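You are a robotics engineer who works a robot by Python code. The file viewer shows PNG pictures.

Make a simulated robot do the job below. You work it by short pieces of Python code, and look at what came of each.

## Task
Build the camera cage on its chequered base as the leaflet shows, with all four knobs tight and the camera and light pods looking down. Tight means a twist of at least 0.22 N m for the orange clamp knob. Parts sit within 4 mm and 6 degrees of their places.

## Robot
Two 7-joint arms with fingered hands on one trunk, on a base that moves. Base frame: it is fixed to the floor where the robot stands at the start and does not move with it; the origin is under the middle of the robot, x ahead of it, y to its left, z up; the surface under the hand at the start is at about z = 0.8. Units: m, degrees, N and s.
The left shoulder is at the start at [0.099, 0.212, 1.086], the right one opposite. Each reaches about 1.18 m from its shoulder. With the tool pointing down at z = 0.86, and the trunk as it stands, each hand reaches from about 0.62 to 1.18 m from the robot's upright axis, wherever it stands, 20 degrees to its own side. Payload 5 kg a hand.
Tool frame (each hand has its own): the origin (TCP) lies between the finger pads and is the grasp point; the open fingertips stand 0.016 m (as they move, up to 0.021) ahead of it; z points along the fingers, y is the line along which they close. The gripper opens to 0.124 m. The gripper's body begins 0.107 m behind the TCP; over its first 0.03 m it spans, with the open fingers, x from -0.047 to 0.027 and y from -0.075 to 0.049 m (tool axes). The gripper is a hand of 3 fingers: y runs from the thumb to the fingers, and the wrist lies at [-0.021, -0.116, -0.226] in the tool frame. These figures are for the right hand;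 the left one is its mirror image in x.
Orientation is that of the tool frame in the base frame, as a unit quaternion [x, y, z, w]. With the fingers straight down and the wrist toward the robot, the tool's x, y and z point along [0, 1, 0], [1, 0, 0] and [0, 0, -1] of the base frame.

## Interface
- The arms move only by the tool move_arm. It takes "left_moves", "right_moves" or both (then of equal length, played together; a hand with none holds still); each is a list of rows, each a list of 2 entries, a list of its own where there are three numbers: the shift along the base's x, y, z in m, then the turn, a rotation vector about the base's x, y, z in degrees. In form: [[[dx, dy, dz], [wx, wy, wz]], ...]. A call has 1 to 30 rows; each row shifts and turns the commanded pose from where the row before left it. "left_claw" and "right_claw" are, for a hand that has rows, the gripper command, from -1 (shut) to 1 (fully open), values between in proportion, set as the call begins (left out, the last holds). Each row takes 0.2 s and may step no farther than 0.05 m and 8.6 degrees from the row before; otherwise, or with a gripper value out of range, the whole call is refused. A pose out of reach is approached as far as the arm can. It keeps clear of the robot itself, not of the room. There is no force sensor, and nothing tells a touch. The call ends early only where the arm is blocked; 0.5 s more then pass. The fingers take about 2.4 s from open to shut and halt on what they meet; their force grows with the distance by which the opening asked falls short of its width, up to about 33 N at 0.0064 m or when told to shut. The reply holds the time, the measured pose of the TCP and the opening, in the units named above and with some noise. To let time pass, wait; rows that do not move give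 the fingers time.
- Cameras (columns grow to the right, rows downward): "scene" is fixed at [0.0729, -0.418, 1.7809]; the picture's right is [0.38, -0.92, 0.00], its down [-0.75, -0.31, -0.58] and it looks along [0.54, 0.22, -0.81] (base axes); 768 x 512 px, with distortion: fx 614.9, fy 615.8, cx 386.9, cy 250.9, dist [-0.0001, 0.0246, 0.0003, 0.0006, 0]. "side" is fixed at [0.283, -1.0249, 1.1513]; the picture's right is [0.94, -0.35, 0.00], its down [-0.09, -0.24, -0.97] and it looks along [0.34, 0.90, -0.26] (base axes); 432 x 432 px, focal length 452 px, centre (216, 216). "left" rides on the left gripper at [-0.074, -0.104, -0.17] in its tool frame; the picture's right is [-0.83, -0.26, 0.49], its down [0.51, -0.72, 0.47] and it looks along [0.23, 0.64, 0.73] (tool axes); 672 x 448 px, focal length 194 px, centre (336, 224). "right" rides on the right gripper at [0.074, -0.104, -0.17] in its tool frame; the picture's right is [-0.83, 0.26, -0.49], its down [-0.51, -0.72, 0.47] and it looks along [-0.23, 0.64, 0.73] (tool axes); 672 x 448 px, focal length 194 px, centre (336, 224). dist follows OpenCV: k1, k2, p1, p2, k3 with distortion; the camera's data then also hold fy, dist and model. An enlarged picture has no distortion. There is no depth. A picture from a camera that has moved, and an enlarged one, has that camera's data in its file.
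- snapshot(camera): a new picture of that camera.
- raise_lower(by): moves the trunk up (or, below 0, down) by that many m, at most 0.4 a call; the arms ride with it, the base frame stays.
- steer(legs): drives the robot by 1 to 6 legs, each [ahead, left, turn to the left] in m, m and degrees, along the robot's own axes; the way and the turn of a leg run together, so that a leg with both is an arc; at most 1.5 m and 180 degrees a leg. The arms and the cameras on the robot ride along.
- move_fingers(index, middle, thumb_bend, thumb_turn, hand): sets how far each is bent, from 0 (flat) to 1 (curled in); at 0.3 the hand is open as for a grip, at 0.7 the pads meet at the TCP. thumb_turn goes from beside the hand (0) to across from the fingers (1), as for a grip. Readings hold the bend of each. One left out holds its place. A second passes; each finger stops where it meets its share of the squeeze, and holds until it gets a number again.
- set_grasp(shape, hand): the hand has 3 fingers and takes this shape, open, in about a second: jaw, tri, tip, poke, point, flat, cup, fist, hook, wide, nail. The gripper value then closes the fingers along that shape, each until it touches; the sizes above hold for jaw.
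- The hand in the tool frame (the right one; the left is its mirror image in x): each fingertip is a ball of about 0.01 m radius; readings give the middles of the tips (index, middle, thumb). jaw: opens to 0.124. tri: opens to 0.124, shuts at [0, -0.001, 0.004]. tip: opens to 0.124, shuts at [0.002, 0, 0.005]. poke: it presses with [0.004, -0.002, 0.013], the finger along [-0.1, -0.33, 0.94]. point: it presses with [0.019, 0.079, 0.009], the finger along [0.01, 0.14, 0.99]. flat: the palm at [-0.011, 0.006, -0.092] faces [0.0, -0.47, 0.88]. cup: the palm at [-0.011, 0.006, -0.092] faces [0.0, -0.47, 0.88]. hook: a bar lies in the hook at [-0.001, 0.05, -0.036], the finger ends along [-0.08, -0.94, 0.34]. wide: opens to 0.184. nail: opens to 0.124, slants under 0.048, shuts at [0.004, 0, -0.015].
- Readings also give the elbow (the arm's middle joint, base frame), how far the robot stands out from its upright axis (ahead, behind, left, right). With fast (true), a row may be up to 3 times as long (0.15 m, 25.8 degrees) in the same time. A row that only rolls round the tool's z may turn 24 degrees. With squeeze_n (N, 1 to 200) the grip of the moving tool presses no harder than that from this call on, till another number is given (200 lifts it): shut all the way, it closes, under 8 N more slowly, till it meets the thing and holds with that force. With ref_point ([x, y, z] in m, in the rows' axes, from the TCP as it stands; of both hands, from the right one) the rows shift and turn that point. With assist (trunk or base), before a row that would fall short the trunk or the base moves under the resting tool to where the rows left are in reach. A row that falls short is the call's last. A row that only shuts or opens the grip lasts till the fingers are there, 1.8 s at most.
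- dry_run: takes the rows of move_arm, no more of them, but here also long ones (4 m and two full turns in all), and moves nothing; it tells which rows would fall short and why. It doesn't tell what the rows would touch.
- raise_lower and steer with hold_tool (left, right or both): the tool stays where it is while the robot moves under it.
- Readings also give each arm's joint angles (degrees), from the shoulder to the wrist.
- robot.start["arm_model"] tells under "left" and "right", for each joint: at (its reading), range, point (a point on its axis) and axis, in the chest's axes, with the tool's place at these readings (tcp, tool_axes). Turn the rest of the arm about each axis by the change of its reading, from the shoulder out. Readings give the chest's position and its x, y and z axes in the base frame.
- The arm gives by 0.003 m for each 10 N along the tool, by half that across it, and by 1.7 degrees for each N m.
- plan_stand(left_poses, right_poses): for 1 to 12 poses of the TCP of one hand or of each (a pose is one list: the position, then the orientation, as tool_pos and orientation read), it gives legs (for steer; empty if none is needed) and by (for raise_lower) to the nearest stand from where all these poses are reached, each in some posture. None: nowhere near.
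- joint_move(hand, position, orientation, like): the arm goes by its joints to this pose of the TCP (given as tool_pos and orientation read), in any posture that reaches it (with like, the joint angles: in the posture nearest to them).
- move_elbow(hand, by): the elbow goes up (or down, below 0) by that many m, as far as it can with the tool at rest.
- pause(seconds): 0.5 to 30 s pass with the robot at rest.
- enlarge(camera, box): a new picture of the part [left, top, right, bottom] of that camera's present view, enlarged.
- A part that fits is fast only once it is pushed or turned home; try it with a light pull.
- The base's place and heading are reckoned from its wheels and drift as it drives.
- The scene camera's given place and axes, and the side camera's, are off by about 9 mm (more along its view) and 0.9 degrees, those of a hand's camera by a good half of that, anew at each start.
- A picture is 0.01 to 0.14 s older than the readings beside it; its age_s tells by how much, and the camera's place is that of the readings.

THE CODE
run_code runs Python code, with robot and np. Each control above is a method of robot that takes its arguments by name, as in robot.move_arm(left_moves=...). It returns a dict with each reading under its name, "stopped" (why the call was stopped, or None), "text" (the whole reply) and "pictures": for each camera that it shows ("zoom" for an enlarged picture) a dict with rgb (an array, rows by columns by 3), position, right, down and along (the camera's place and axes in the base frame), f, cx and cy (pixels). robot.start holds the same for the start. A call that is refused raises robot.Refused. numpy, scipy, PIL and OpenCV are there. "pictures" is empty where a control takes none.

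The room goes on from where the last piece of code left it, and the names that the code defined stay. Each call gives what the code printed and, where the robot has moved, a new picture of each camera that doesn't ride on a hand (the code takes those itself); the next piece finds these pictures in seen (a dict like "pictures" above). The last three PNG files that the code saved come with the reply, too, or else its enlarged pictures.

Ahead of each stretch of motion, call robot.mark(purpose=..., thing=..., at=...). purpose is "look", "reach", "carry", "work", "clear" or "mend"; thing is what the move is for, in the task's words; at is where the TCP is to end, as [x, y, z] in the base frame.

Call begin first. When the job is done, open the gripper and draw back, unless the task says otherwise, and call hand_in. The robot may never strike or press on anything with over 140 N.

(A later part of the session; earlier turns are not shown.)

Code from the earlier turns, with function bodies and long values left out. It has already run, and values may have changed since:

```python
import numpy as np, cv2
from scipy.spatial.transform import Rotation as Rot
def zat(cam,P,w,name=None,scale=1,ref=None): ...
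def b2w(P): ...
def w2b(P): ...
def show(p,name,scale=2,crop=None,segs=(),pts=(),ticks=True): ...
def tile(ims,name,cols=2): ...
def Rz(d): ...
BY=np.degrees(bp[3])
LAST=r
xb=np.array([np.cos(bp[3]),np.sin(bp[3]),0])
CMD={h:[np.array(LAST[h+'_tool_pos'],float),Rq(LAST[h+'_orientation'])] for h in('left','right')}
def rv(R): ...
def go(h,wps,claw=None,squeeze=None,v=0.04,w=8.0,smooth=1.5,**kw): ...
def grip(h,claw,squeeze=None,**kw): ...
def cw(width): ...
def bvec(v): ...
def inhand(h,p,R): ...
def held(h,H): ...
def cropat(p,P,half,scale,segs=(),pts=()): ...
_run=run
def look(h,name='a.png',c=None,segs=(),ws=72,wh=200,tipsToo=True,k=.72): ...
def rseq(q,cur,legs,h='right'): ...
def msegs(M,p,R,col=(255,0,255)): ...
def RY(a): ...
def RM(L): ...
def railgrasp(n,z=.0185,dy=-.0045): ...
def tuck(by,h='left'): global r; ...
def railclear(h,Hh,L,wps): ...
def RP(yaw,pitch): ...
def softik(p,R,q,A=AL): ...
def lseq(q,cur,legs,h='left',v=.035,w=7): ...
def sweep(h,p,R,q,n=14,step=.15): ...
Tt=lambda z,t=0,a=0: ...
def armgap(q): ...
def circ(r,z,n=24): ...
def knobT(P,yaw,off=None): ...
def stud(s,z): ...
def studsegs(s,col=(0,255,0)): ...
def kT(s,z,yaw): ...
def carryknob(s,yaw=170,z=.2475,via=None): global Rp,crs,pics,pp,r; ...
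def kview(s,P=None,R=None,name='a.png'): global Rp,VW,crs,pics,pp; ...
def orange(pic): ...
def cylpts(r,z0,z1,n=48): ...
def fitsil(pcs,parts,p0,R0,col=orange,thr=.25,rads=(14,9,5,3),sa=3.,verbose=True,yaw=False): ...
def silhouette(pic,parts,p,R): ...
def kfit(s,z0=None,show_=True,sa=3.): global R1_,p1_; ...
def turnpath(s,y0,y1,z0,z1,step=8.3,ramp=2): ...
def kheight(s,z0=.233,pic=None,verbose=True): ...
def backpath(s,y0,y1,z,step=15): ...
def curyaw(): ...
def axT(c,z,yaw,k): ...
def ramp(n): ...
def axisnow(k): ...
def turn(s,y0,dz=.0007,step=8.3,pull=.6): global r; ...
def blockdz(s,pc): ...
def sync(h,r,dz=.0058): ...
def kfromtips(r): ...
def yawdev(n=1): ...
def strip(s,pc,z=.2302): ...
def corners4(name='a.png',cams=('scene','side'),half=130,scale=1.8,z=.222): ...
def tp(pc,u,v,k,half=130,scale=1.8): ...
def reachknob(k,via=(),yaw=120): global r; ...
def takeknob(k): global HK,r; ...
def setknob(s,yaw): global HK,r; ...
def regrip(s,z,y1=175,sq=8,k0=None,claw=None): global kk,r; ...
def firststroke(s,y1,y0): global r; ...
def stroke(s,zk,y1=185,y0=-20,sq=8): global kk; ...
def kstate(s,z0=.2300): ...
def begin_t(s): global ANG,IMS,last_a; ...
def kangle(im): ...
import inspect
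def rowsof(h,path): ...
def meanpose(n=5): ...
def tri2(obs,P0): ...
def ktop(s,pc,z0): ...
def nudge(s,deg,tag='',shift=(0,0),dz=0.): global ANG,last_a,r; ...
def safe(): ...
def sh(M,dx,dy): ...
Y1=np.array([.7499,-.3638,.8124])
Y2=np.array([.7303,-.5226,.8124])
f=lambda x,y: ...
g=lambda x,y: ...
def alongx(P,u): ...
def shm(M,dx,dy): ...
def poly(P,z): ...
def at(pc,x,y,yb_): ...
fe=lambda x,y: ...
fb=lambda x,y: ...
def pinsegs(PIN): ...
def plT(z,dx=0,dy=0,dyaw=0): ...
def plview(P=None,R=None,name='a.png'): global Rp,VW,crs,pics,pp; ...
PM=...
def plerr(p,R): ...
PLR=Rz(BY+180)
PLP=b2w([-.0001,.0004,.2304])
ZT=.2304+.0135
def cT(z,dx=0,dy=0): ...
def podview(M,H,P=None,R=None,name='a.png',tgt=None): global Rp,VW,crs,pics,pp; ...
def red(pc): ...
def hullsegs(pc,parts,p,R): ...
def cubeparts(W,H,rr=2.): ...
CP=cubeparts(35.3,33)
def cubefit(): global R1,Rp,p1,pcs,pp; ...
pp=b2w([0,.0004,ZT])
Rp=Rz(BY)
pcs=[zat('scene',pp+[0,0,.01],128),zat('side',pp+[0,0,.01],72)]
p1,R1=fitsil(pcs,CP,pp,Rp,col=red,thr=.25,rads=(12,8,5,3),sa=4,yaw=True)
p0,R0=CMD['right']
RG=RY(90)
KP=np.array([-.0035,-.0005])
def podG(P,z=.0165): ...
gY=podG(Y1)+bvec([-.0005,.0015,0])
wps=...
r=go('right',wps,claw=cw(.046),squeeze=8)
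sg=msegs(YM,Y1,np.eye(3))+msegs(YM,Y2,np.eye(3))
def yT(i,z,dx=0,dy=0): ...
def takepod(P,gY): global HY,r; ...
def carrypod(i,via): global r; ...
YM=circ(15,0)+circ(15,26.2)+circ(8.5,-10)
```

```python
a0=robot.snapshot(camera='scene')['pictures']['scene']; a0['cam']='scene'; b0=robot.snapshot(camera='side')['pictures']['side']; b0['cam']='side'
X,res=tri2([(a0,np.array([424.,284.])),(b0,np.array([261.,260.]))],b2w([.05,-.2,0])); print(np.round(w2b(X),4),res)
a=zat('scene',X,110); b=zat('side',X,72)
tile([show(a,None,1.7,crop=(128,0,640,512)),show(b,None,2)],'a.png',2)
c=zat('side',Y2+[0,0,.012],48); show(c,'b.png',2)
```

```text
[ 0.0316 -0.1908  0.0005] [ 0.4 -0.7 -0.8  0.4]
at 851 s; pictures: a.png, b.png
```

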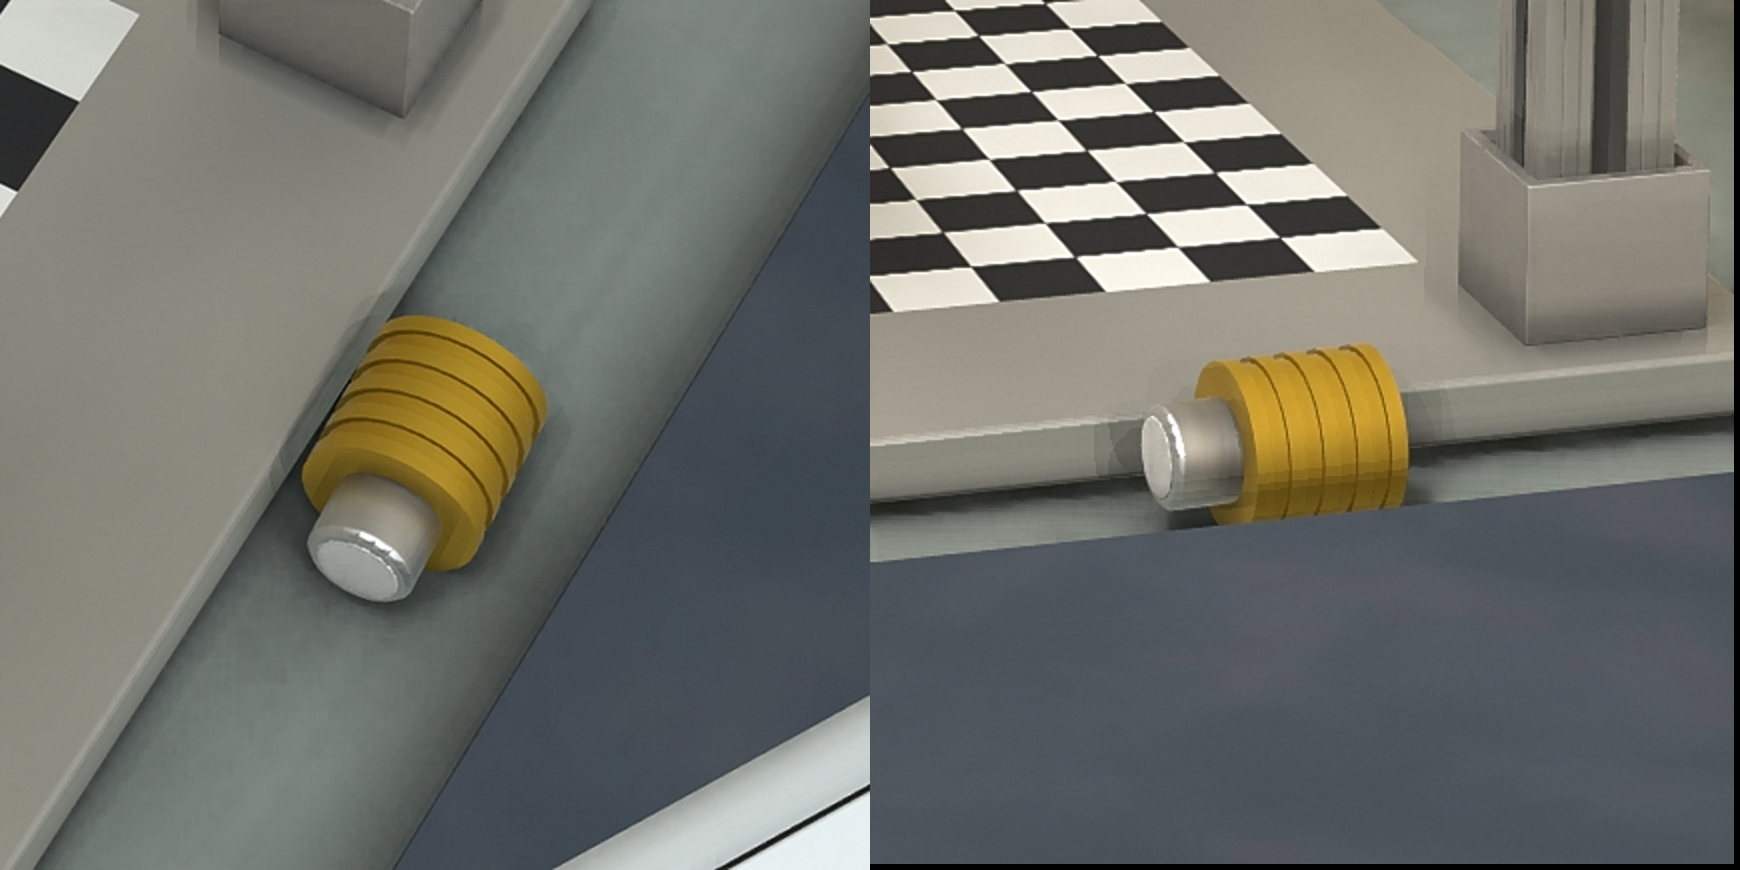

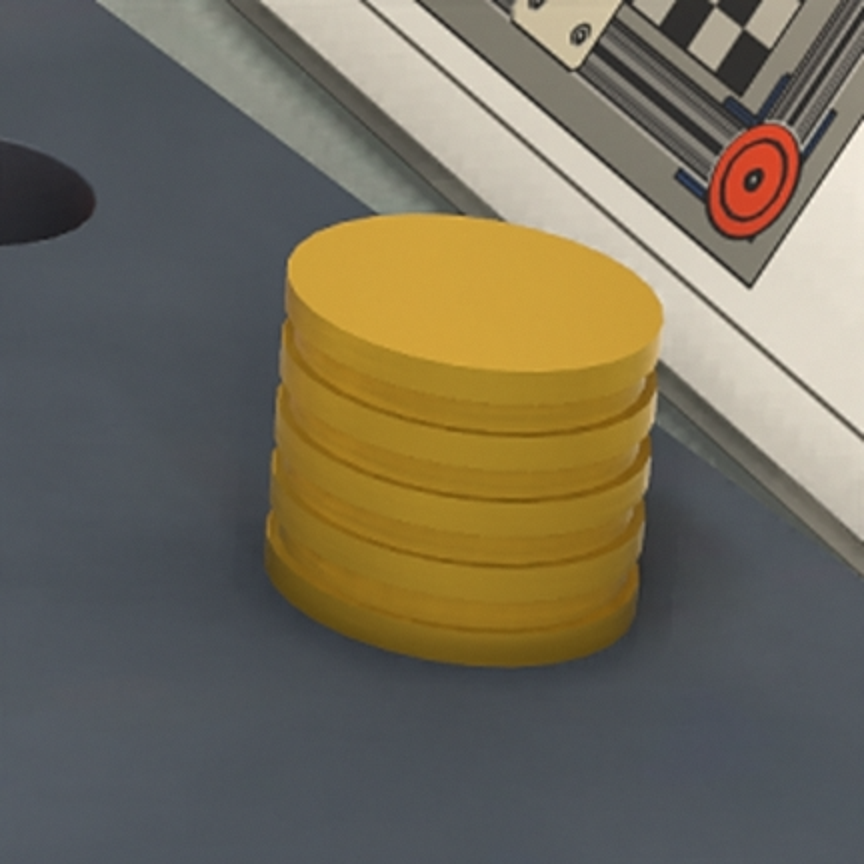

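```python
def yellow(pic):
    a=pic['rgb'].astype(np.float32); return cv2.GaussianBlur(((a[...,0]+a[...,1])/2-a[...,2])/(a.sum(-1)+30),(0,0),.8)
YP=[cylpts(15,0,26.2)]
robot.mark(purpose='reach',thing='yellow light pod',at=podG(Y2).tolist())
x=robot.set_grasp(shape='tri',hand='right'); print(x['right_fingertips'],x['right_bend'],x['right_grip_width'],x['t'])
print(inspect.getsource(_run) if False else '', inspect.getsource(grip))
```

```text
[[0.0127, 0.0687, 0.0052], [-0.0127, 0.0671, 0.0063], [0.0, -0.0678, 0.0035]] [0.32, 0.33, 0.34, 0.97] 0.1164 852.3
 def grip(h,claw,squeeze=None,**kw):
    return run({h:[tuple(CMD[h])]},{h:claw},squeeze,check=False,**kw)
at 852 s; pictures: scene, side
```

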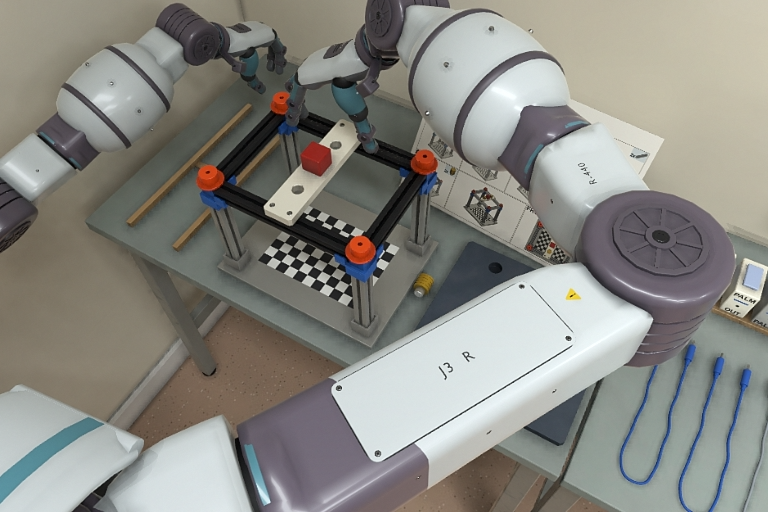

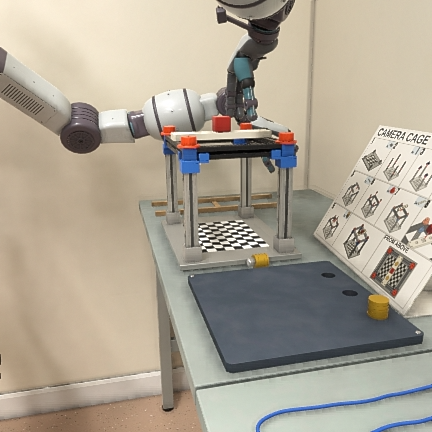

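```python
KP=np.array([0.,0.]); Y2n=Y2+bvec([.0015,0,0]); gY=podG(Y2n)+bvec([-.0008,.001,0]); p0,R0=CMD['right']
wps=[(p0+bvec([0,-.03,.018]),RG,.025),(b2w([.09,-.25,.29]),RG),(gY+[0,0,.10],RG),(gY+[0,0,.032],RG,.02)]
rseq(np.radians(LAST['right_joint angles']),CMD['right'],[('k',wps)])
r=go('right',wps,claw=cw(.046),squeeze=8); sync('right',r); print(r['right_fingertips'],r['right_shape'])
pcs=[zat('scene',Y2n+[0,0,.012],128),zat('side',Y2n+[0,0,.012],72)]
Y2f,_=fitsil(pcs,YP,Y2n,np.eye(3),col=yellow,thr=.16,rads=(12,8,5,3),sa=.2)
sg=msegs(circ(15,0)+circ(15,26.2),Y2f,np.eye(3))
a,b,e=look('right',c=CMD['right'][0]-[0,0,.02],segs=sg,ws=80,wh=220)
```

```text
k marg 33 err 0.000 [  86   54  -91   51  131  -72 -100] elb [ 0.33 -0.58  1.24] los palm 0.048 | palm 0.095
right t 858.7 stop None pos_b [ 0.1292 -0.4506  0.0537] dev [-2.9 -1.8  5.2] [ 0.1 -0.2  0.1] w 0.0464 q [85.3, 54.9, -89.5, 51.9, 129.9, -72.1, -99.1] elb_b [-0.267 -0.563  0.425]
[[0.0121, 0.0325, 0.0045], [-0.0117, 0.0328, 0.0052], [0.0004, -0.0341, 0.0029]] tri
at [ 0.1323 -0.4506 -0.0013] shift [-0.4 -1.1 -0.7] tilt_b [0. 0.] n [np.int64(61), np.int64(34)] med 0.41
at 859 s; pictures: scene, side, a.png
```

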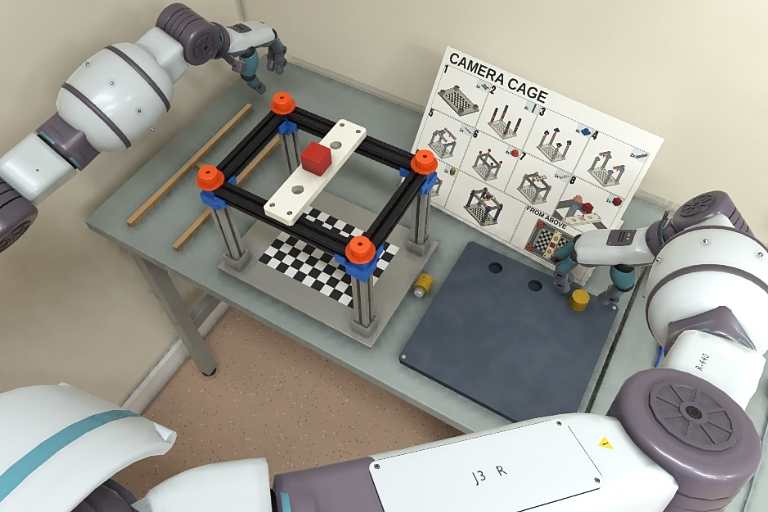

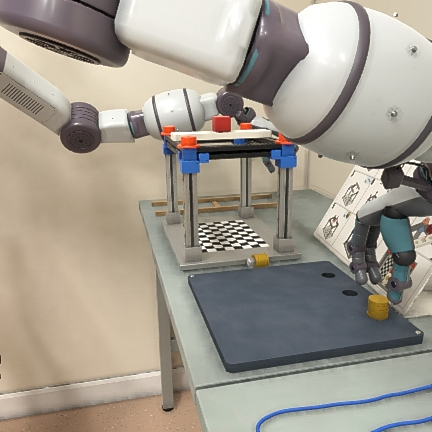

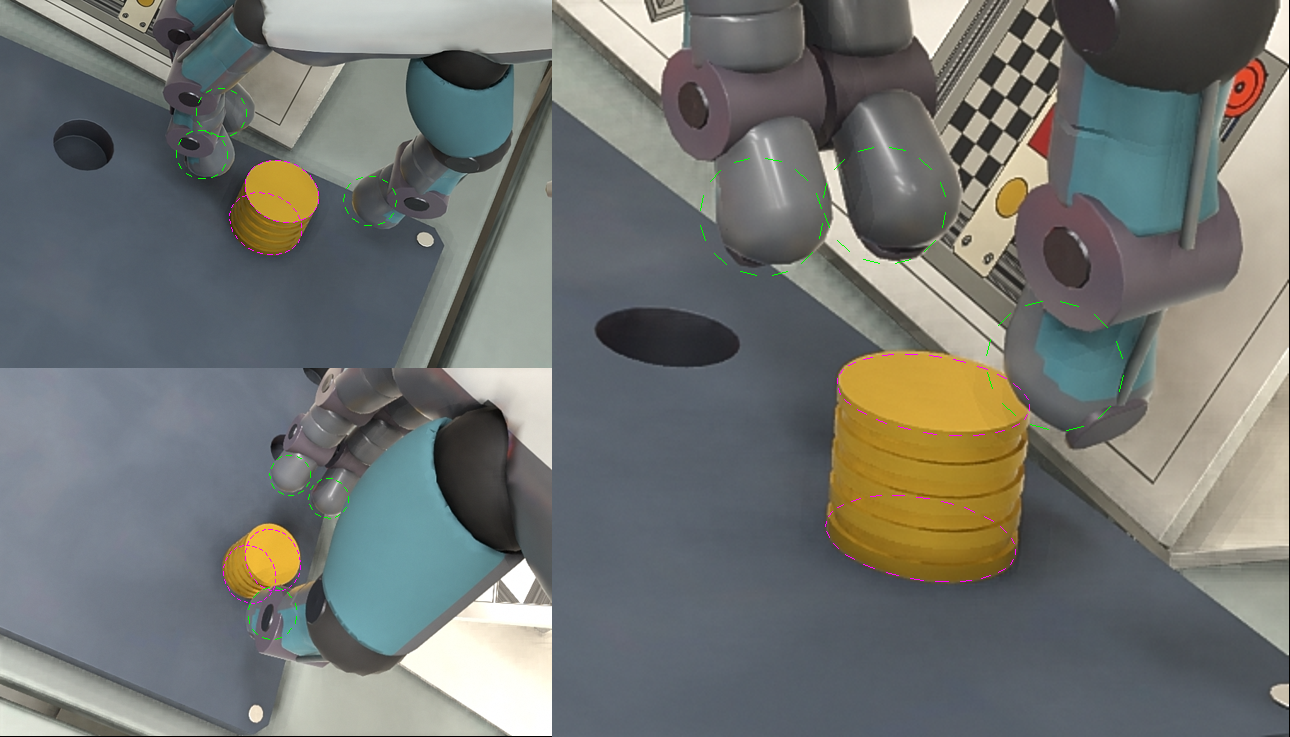

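```python
gY=b2w([.1305,-.4492,.0155])
r=go('right',[(gY+[0,0,.02],RG,.012),(gY,RG,.009)],smooth=1)
r=grip('right',cw(.016),squeeze=12); print(r['right_fingertips'],np.round(kfromtips(r)*1000,1))
HY=inhand('right',Y2f,np.eye(3)); YM=circ(15,0)+circ(15,26.2)+circ(9,-12)
def podfit(name='a.png',rads=(12,8,5,3),P=None):
    global pp,Rp,pcs,p1,R1
    pp,Rp=held('right',HY) if P is None else (P,np.eye(3)); pcs=[zat('scene',pp+[0,0,.01],128),zat('side',pp+[0,0,.01],72)]
    p1,R1=fitsil(pcs,YP,pp,Rp,col=yellow,thr=.16,rads=rads,sa=4); print('spigot end',np.round(w2b(p1+R1@[0,0,-.012])*1000,1))
    e=zat('right',pp+[0,0,.01],190)
    ims=[cropat(pc,p1+[0,0,.008],140,2.3,segs=msegs(YM,p1,R1,(0,255,255))+msegs(PM,PLP,PLR,(0,255,0)))[0] for pc in pcs]+[cropat(e,p1+[0,0,.01],140,2.3)[0]]
    if name: tile(ims,name,3)
    return ims
i0=podfit(None)
robot.mark(purpose='carry',thing='yellow light pod into its round hole',at=b2w([.055,0,.26]).tolist())
r=go('right',[(gY+[0,0,.007],RG,.004)],smooth=1); print(r['right_fingertips'],np.round(kfromtips(r)*1000,1))
x=robot.pause(seconds=3); print(x['right_fingertips'],x['right_grip_width'],np.round(kfromtips(x)*1000,1))
i1=podfit(None); tile(i0+i1,'a.png',3)
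```

```text
right t 860.2 stop None pos_b [ 0.1272 -0.4515  0.0206] dev [-3.5 -1.8  5.1] [ 0.1 -0.2  0.1] w 0.0464 q [83.6, 53.2, -90.6, 48.9, 131.7, -70.9, -102.0] elb_b [-0.263 -0.549  0.412]
right t 861.5 stop None pos_b [ 0.1274 -0.4515  0.0205] dev [-3.3 -1.9  5. ] [-0.  -0.2  0.1] w 0.0257 q [83.6, 53.2, -90.6, 48.9, 131.7, -70.9, -102.0] elb_b [-0.263 -0.549  0.412]
[[0.0122, 0.0201, 0.0049], [-0.0119, 0.0211, 0.0042], [-0.0005, -0.0217, 0.0035]] [-0.8  1.2]
at [ 0.1322 -0.4508 -0.0009] shift [-0.1 -0.2  0.4] tilt_b [-0.4  0.7] n [np.int64(48), np.int64(24)] med 0.3
spigot end [ 132.3 -450.9  -12.9]
right t 862.5 stop None pos_b [ 0.1283 -0.4519  0.0264] dev [-2.5 -2.4  3.9] [-0.  -0.2  0.1] w 0.0221 q [84.0, 53.6, -90.4, 49.6, 131.3, -71.0, -101.4] elb_b [-0.263 -0.553  0.415]
[[0.012, 0.0202, 0.0051], [-0.0135, 0.0215, 0.0049], [-0.0005, -0.0217, 0.0035]] [-1.8  1.5]
[[0.013, 0.0186, 0.0048], [-0.0135, 0.0215, 0.0049], [-0.0005, -0.0217, 0.0035]] 0.0222 [-2.3  1.3]
at [ 0.1329 -0.4512  0.0039] shift [ 0.7 -0.6 -1.8] tilt_b [-0.6  0.6] n [np.int64(41), np.int64(20)] med 0.47
spigot end [ 133.1 -451.3   -8.1]
at 866 s; pictures: scene, side, a.png
```

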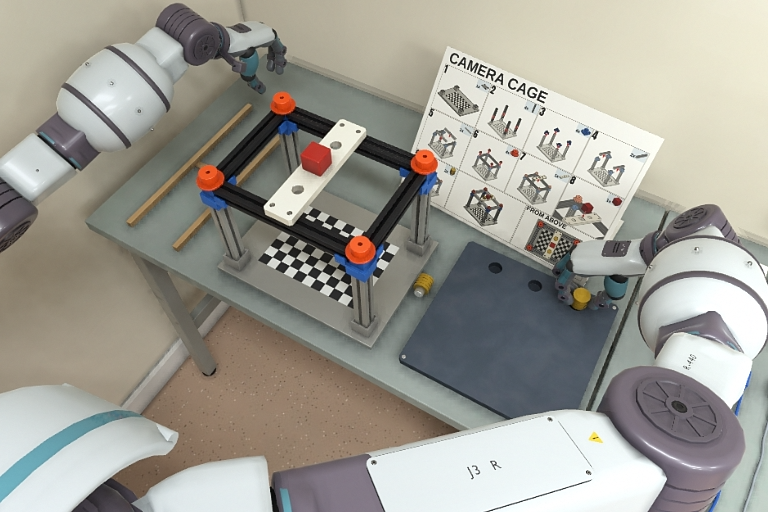

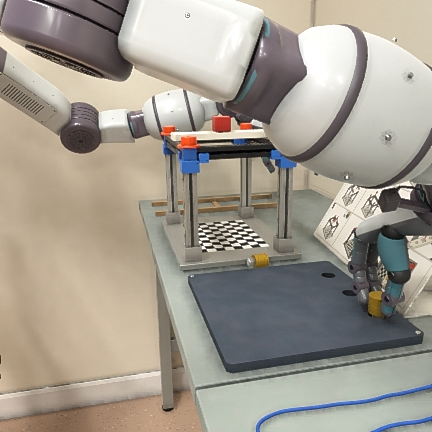

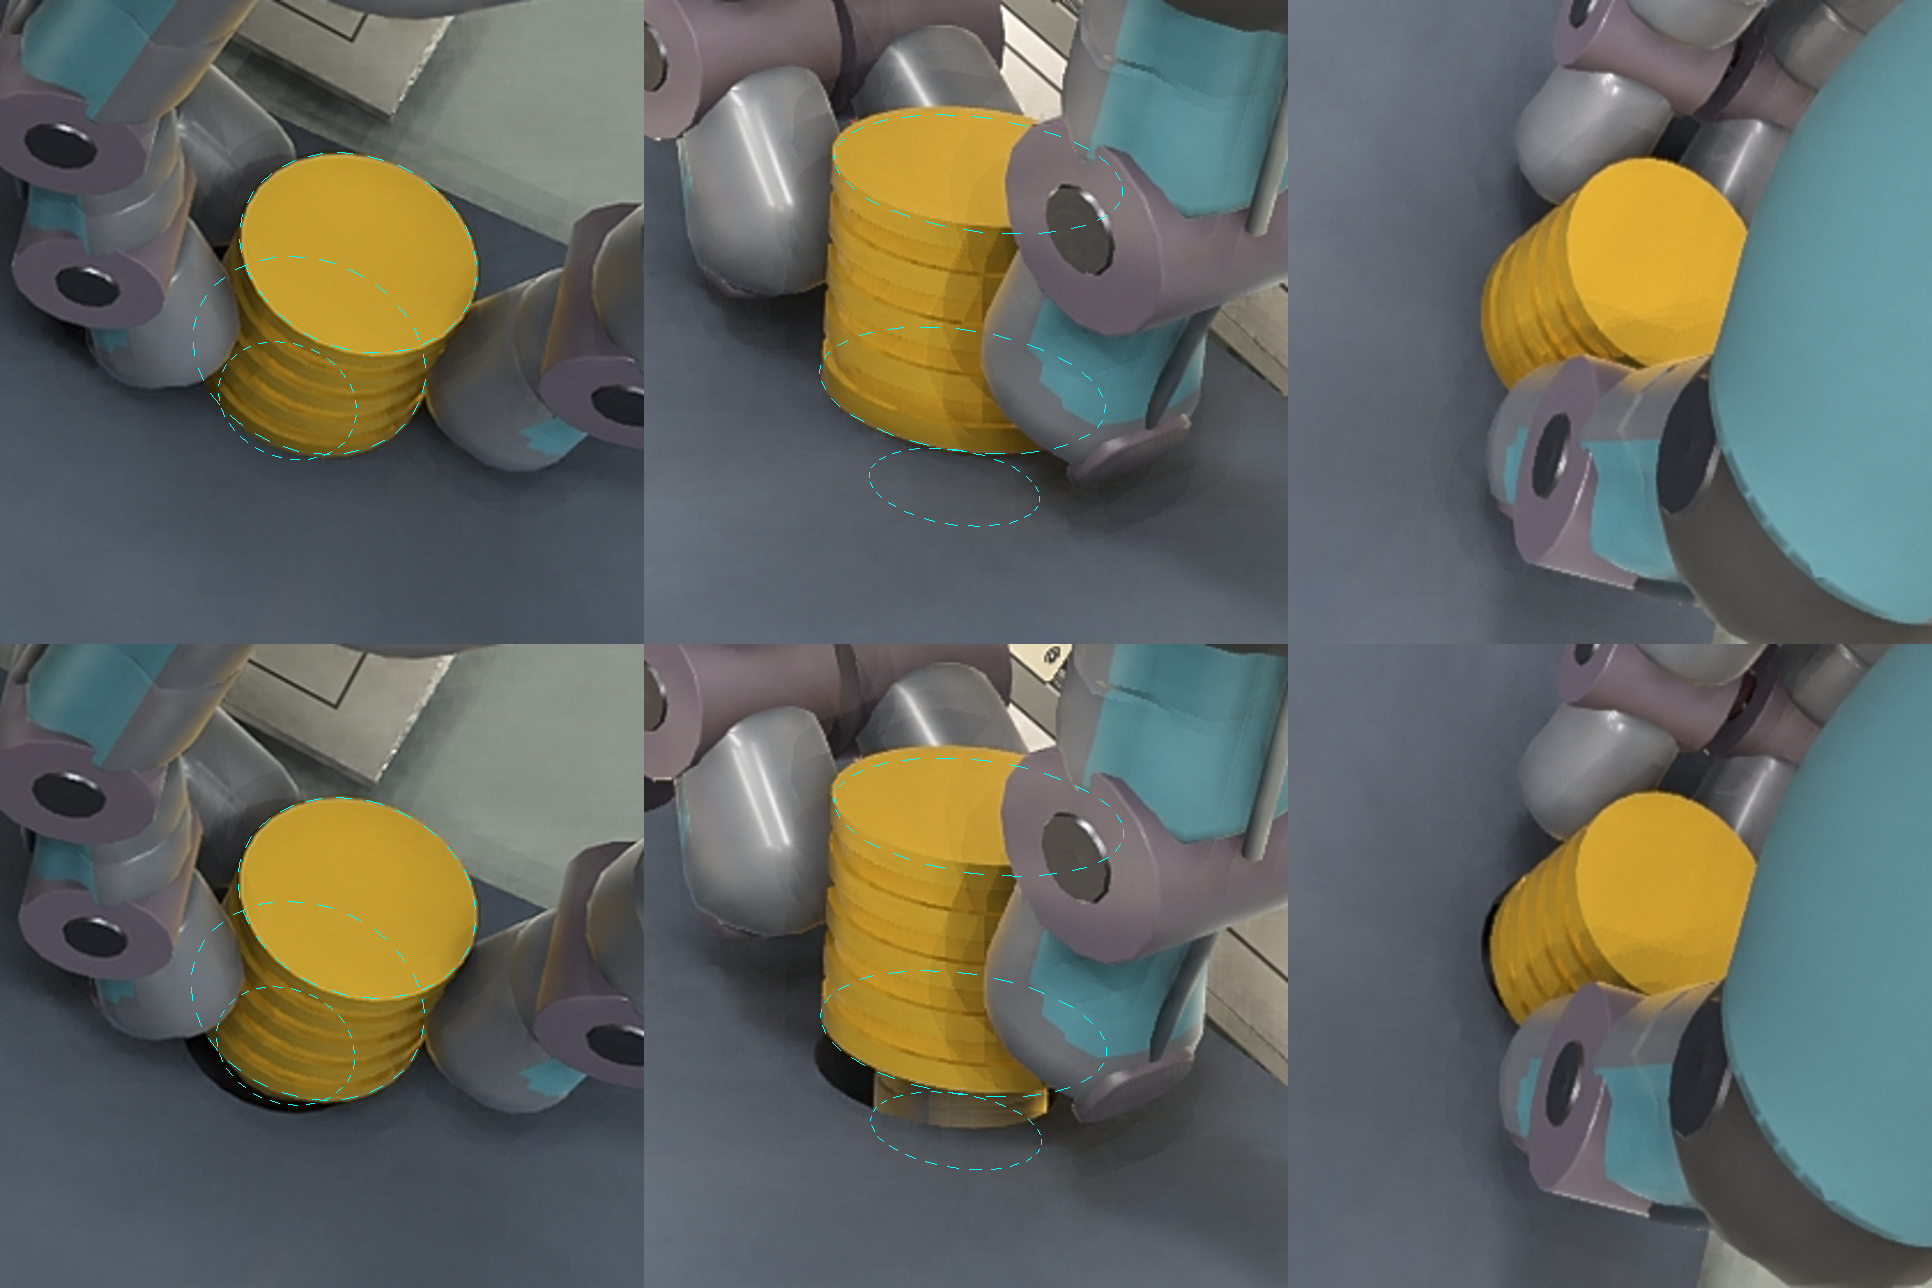

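```python
r=go('right',[(gY+[0,0,.017],RG,.005)],smooth=1); print(r['right_fingertips'],np.round(kfromtips(r)*1000,1))
i0=podfit(None)
for i in range(2):
    x=robot.pause(seconds=3); print(x['right_fingertips'],x['right_grip_width'],np.round(kfromtips(x)*1000,1))
i1=podfit(None); tile(i0+i1,'a.png',3)
```

```text
right t 866.6 stop None pos_b [ 0.1289 -0.4507  0.0375] dev [-1.7 -1.3  5. ] [ 0.1 -0.2 -0.1] w 0.0222 q [84.7, 54.2, -90.2, 50.8, 130.8, -71.3, -100.3] elb_b [-0.266 -0.558  0.417]
[[0.013, 0.0186, 0.0048], [-0.0135, 0.0215, 0.0049], [-0.0005, -0.0217, 0.0035]] [-2.3  1.3]
at [ 0.1338 -0.4499  0.0156] shift [ 1.5  0.7 -0.1] tilt_b [-2.   0.9] n [np.int64(35), np.int64(28)] med 0.42
spigot end [ 134.2 -450.1    3.6]
[[0.013, 0.0186, 0.0048], [-0.0112, 0.0219, 0.005], [0.0004, -0.0216, 0.0035]] 0.0216 [-1.8  1.1]
[[0.013, 0.0186, 0.0048], [-0.0121, 0.0207, 0.0054], [0.0005, -0.0219, 0.0038]] 0.0216 [-1.2  0.8]
at [ 0.1329 -0.4499  0.0153] shift [ 0.6  0.6 -0.4] tilt_b [-0.9  0.7] n [np.int64(41), np.int64(28)] med 0.43
spigot end [ 133.1 -450.1    3.3]
at 873 s; pictures: scene, side, a.png
```

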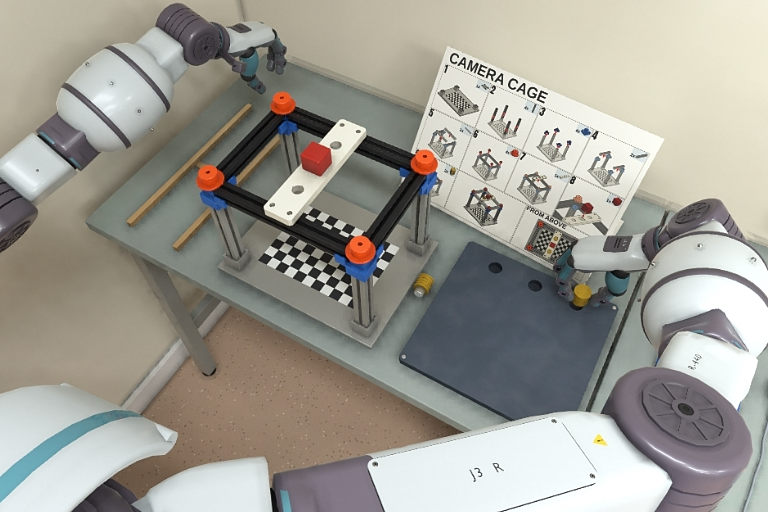

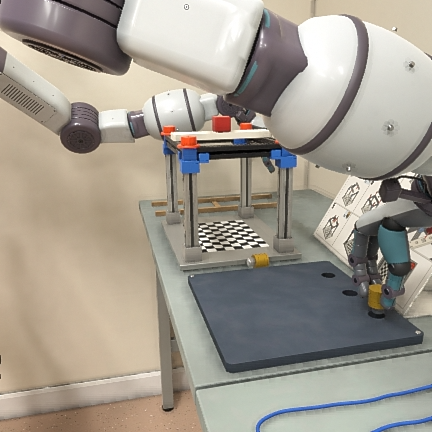

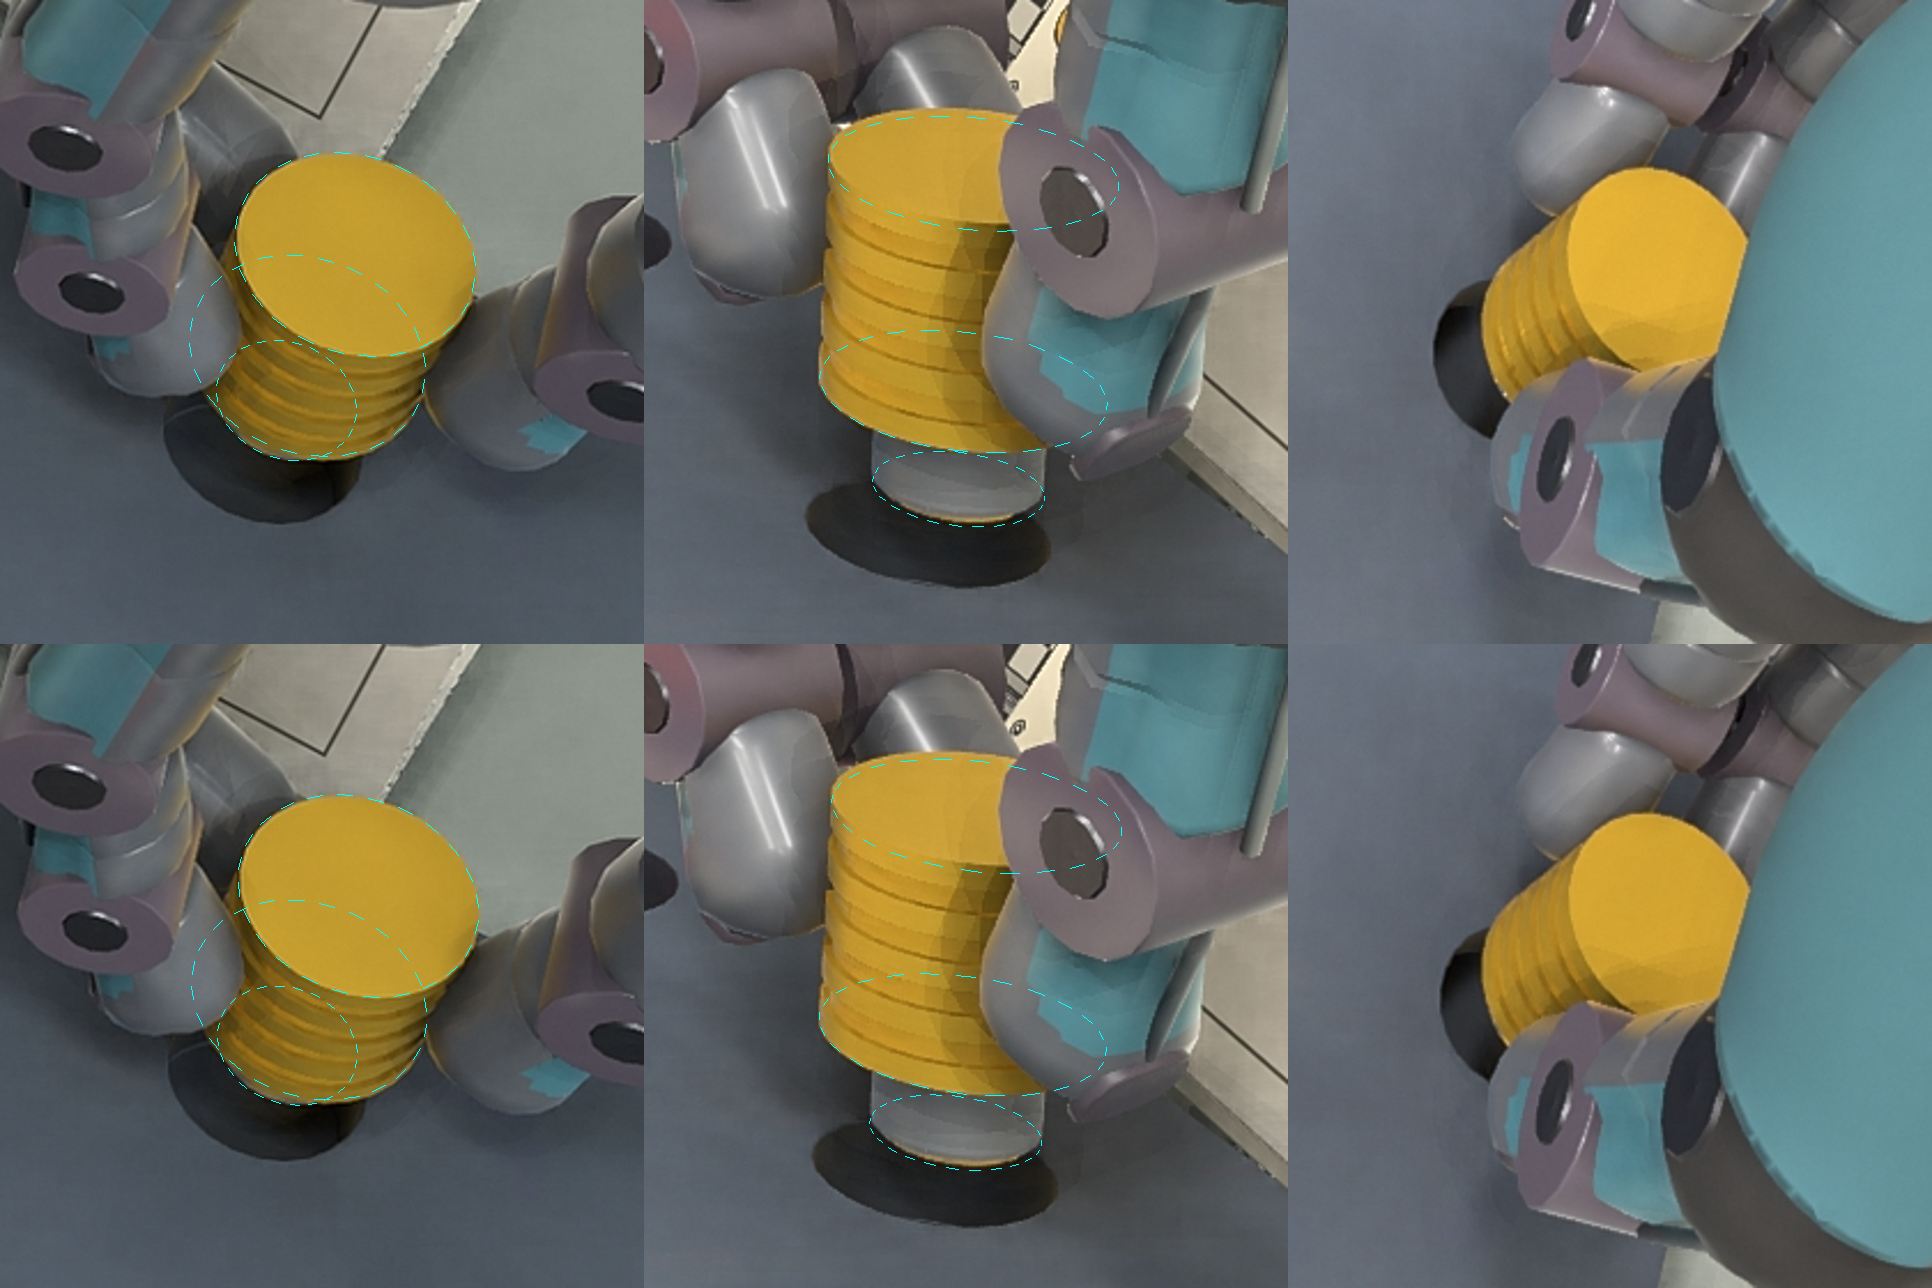

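```python
HY=inhand('right',p1,R1); i=1
p0,R0=CMD['right']; pT,RT=yT(i,ZT+.018)
wps=[(p0+[0,0,.05],R0,.025),(b2w([.09,-.33,.26]),RG),(b2w([.07,-.21,.30]),RG),(pT+bvec([0,-.11,.024]),RT),(pT+bvec([0,-.025,.016]),RT,.025),(pT,RT,.012)]
rseq(np.radians(LAST['right_joint angles']),CMD['right'],[('k',wps)])
r=go('right',wps,v=.035); print(r['right_fingertips'],np.round(kfromtips(r)*1000,1))
podfit(rads=(16,10,5,3));
```

```text
k marg 33 err 0.000 [106  42 -93  93 114 -56 -39] elb [ 0.41 -0.51  1.34] los cam 0.063 | palm 0.099
right t 877.6 stop None pos_b [ 0.0513 -0.0011  0.2845] dev [-1.8 -1.8  5.4] [ 0.2 -0.2 -0.1] w 0.0212 q [106.3, 42.7, -94.1, 93.8, 114.3, -55.7, -39.5] elb_b [-0.189 -0.473  0.533]
[[0.013, 0.0186, 0.0048], [-0.013, 0.0198, 0.0048], [-0.0003, -0.0217, 0.0041]] [-1.   0.8]
at [0.0539 0.     0.2625] shift [-1.  -0.4  0.6] tilt_b [-0.7 -0.4] n [np.int64(33), np.int64(20)] med 0.51
spigot end [ 54.1   0.1 250.5]
at 878 s; pictures: scene, side, a.png
```

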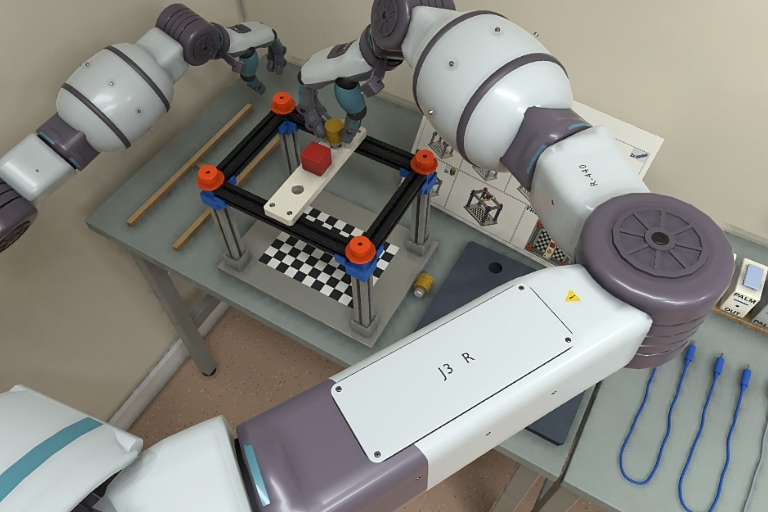

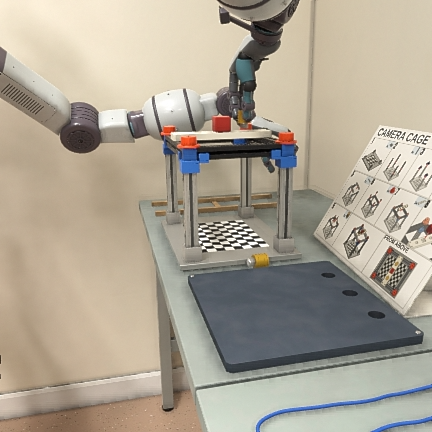

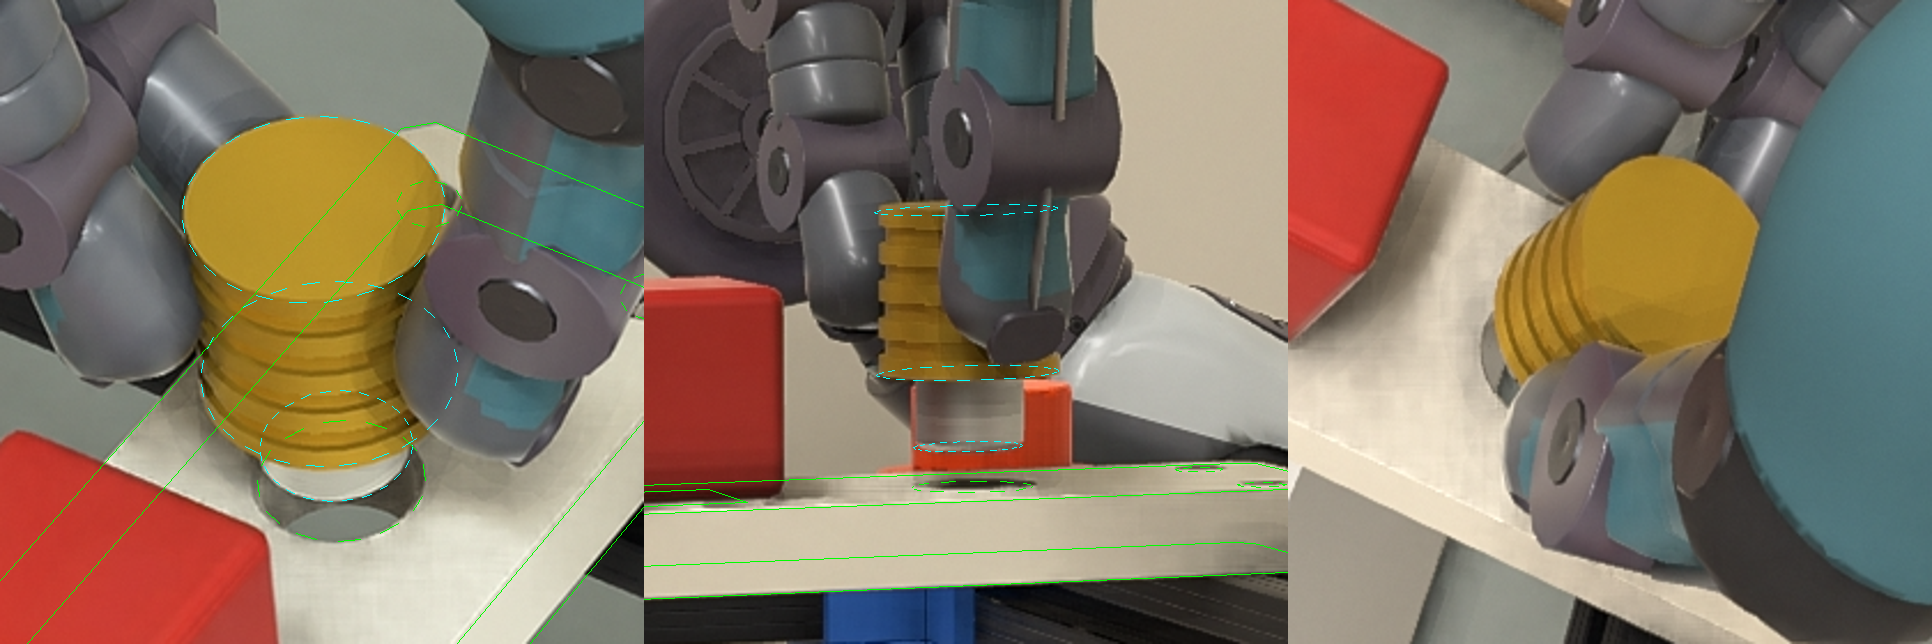

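```python
import inspect
print(CMD['right'][0], w2b(CMD['right'][0]))
print(p1,w2b(p1))
print({k:v for k,v in LAST.items() if k not in('pictures','text')})
```

```text
[ 0.7087 -0.066   1.0921] [0.0528 0.0009 0.2791]
[ 0.7097 -0.067   1.0755] [0.0539 0.     0.2625]
{'stopped': None, 't': 877.6, 'left_tool_pos': [0.9587, 0.223, 0.919], 'left_orientation': [0.745, 0.658, 0.071, 0.076], 'left_grip_width': 0.0386, 'left_shape': 'jaw', 'left_bend': [0.58, 0.58, 0.57, 1.0], 'left_fingertips': [[-0.0078, 0.0287, 0.0056], [0.0151, 0.028, 0.0053], [-0.0008, -0.0298, 0.0038]], 'left_joint angles': [61.0, 22.0, -30.2, 68.2, 27.1, -54.2, 12.5], 'left_elbow': [0.3778, 0.3752, 1.0498], 'right_tool_pos': [0.7069, -0.0678, 1.0975], 'right_orientation': [0.063, 0.998, 0.009, -0.006], 'right_grip_width': 0.0212, 'right_shape': 'tri', 'right_bend': [0.64, 0.63, 0.63, 1.0], 'right_fingertips': [[0.013, 0.0186, 0.0048], [-0.013, 0.0198, 0.0048], [-0.0003, -0.0217, 0.0041]], 'right_joint angles': [106.3, 42.7, -94.1, 93.8, 114.3, -55.7, -39.5], 'right_elbow': [0.4101, -0.5063, 1.346], "right joints allow a turn about the tool's z of": [190.0, -140.0], 'trunk travel left (down, up)': [-0.525, 0.038], 'robot x, y, heading': [0.0016, 0.0003, -0.1], 'stands out': [1.029, 0.26, 0.464, 0.593], 'chest position': [0.016, 0.0008, 1.3465], 'chest axes': [[0.9647, 0.0, -0.2632], [0.0, 1.0, -0.0001], [0.2632, 0.0001, 0.9647]]}
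at 878 s; pictures: none, as the robot has not moved
```

```python
HY=inhand('right',p1+.0003*xb,R1)
tp=yT(1,ZT+.0140)
robot.mark(purpose='carry',thing='light pod',at=[float(x) for x in yT(1,ZT-.002)[0]])
r=go('right',[(*tp,.002)])
podfit()
print(r['right_tool_pos'],r['right_grip_width'])
```

```text
right t 878.5 stop None pos_b [0.052  0.0004 0.2809] dev [-1.9 -0.8  6.4] [ 0.4 -0.5 -0.1] w 0.0212 q [106.0, 42.4, -94.0, 93.3, 114.4, -56.0, -39.6] elb_b [-0.186 -0.474  0.529]
at [0.0556 0.0004 0.258 ] shift [0.7 0.  0.1] tilt_b [1.5 1.5] n [np.int64(34), np.int64(22)] med 0.48
spigot end [ 55.3   0.1 246. ]
[0.7078, -0.0664, 1.0939] 0.0212
at 879 s; pictures: scene, side, a.png
```

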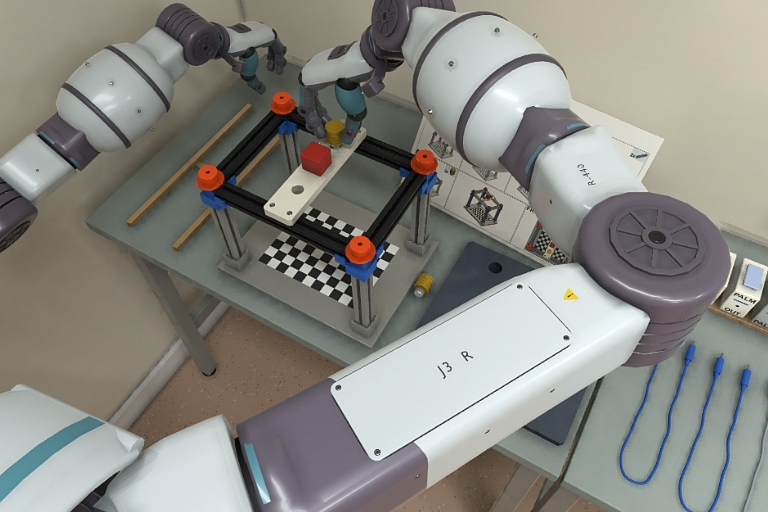

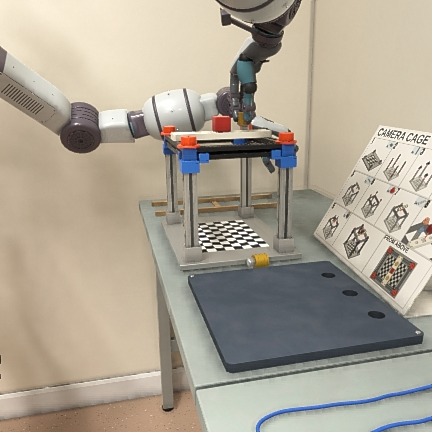

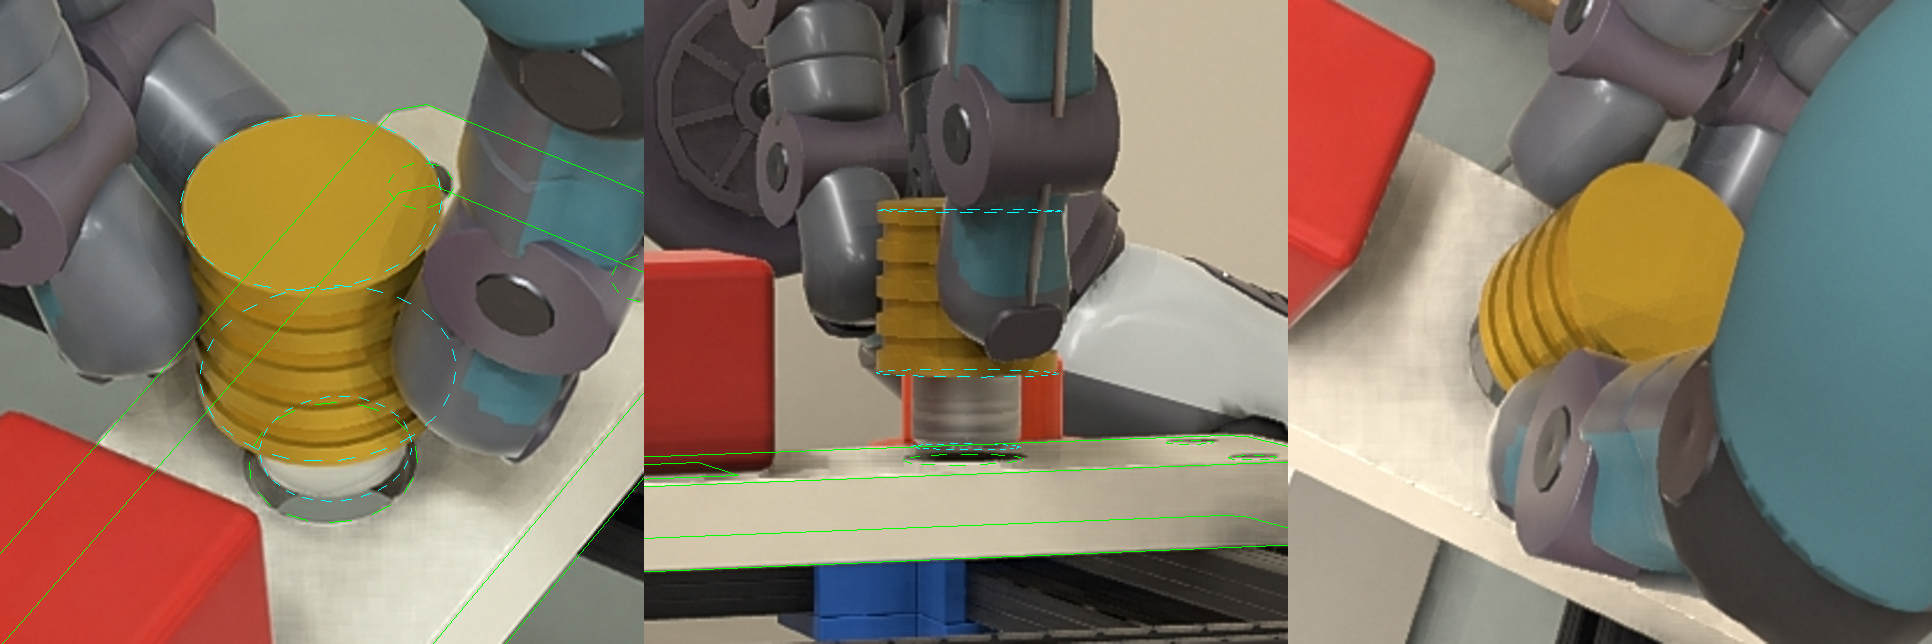

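```python
p,R=CMD['right']
robot.mark(purpose='work',thing='light pod',at=[float(x) for x in p-[0,0,.016]])
r=go('right',[(p-[0,0,.016],R,.003)])
podfit(P=b2w([.0549,.0004,ZT]))
print(r['right_tool_pos'],r['right_grip_width'])
```

```text
right t 880.5 stop None pos_b [0.0516 0.     0.2656] dev [-2.3 -1.1  7.1] [ 0.3 -0.1 -0.1] w 0.0212 q [104.8, 42.1, -94.1, 92.8, 113.8, -55.6, -40.0] elb_b [-0.183 -0.474  0.522]
at [0.0558 0.0005 0.2441] shift [0.9 0.1 0.2] tilt_b [0.3 1.4] n [np.int64(34), np.int64(27)] med 0.49
spigot end [ 55.7   0.2 232.1]
[0.7074, -0.0667, 1.0786] 0.0212
at 880 s; pictures: scene, side, a.png
```

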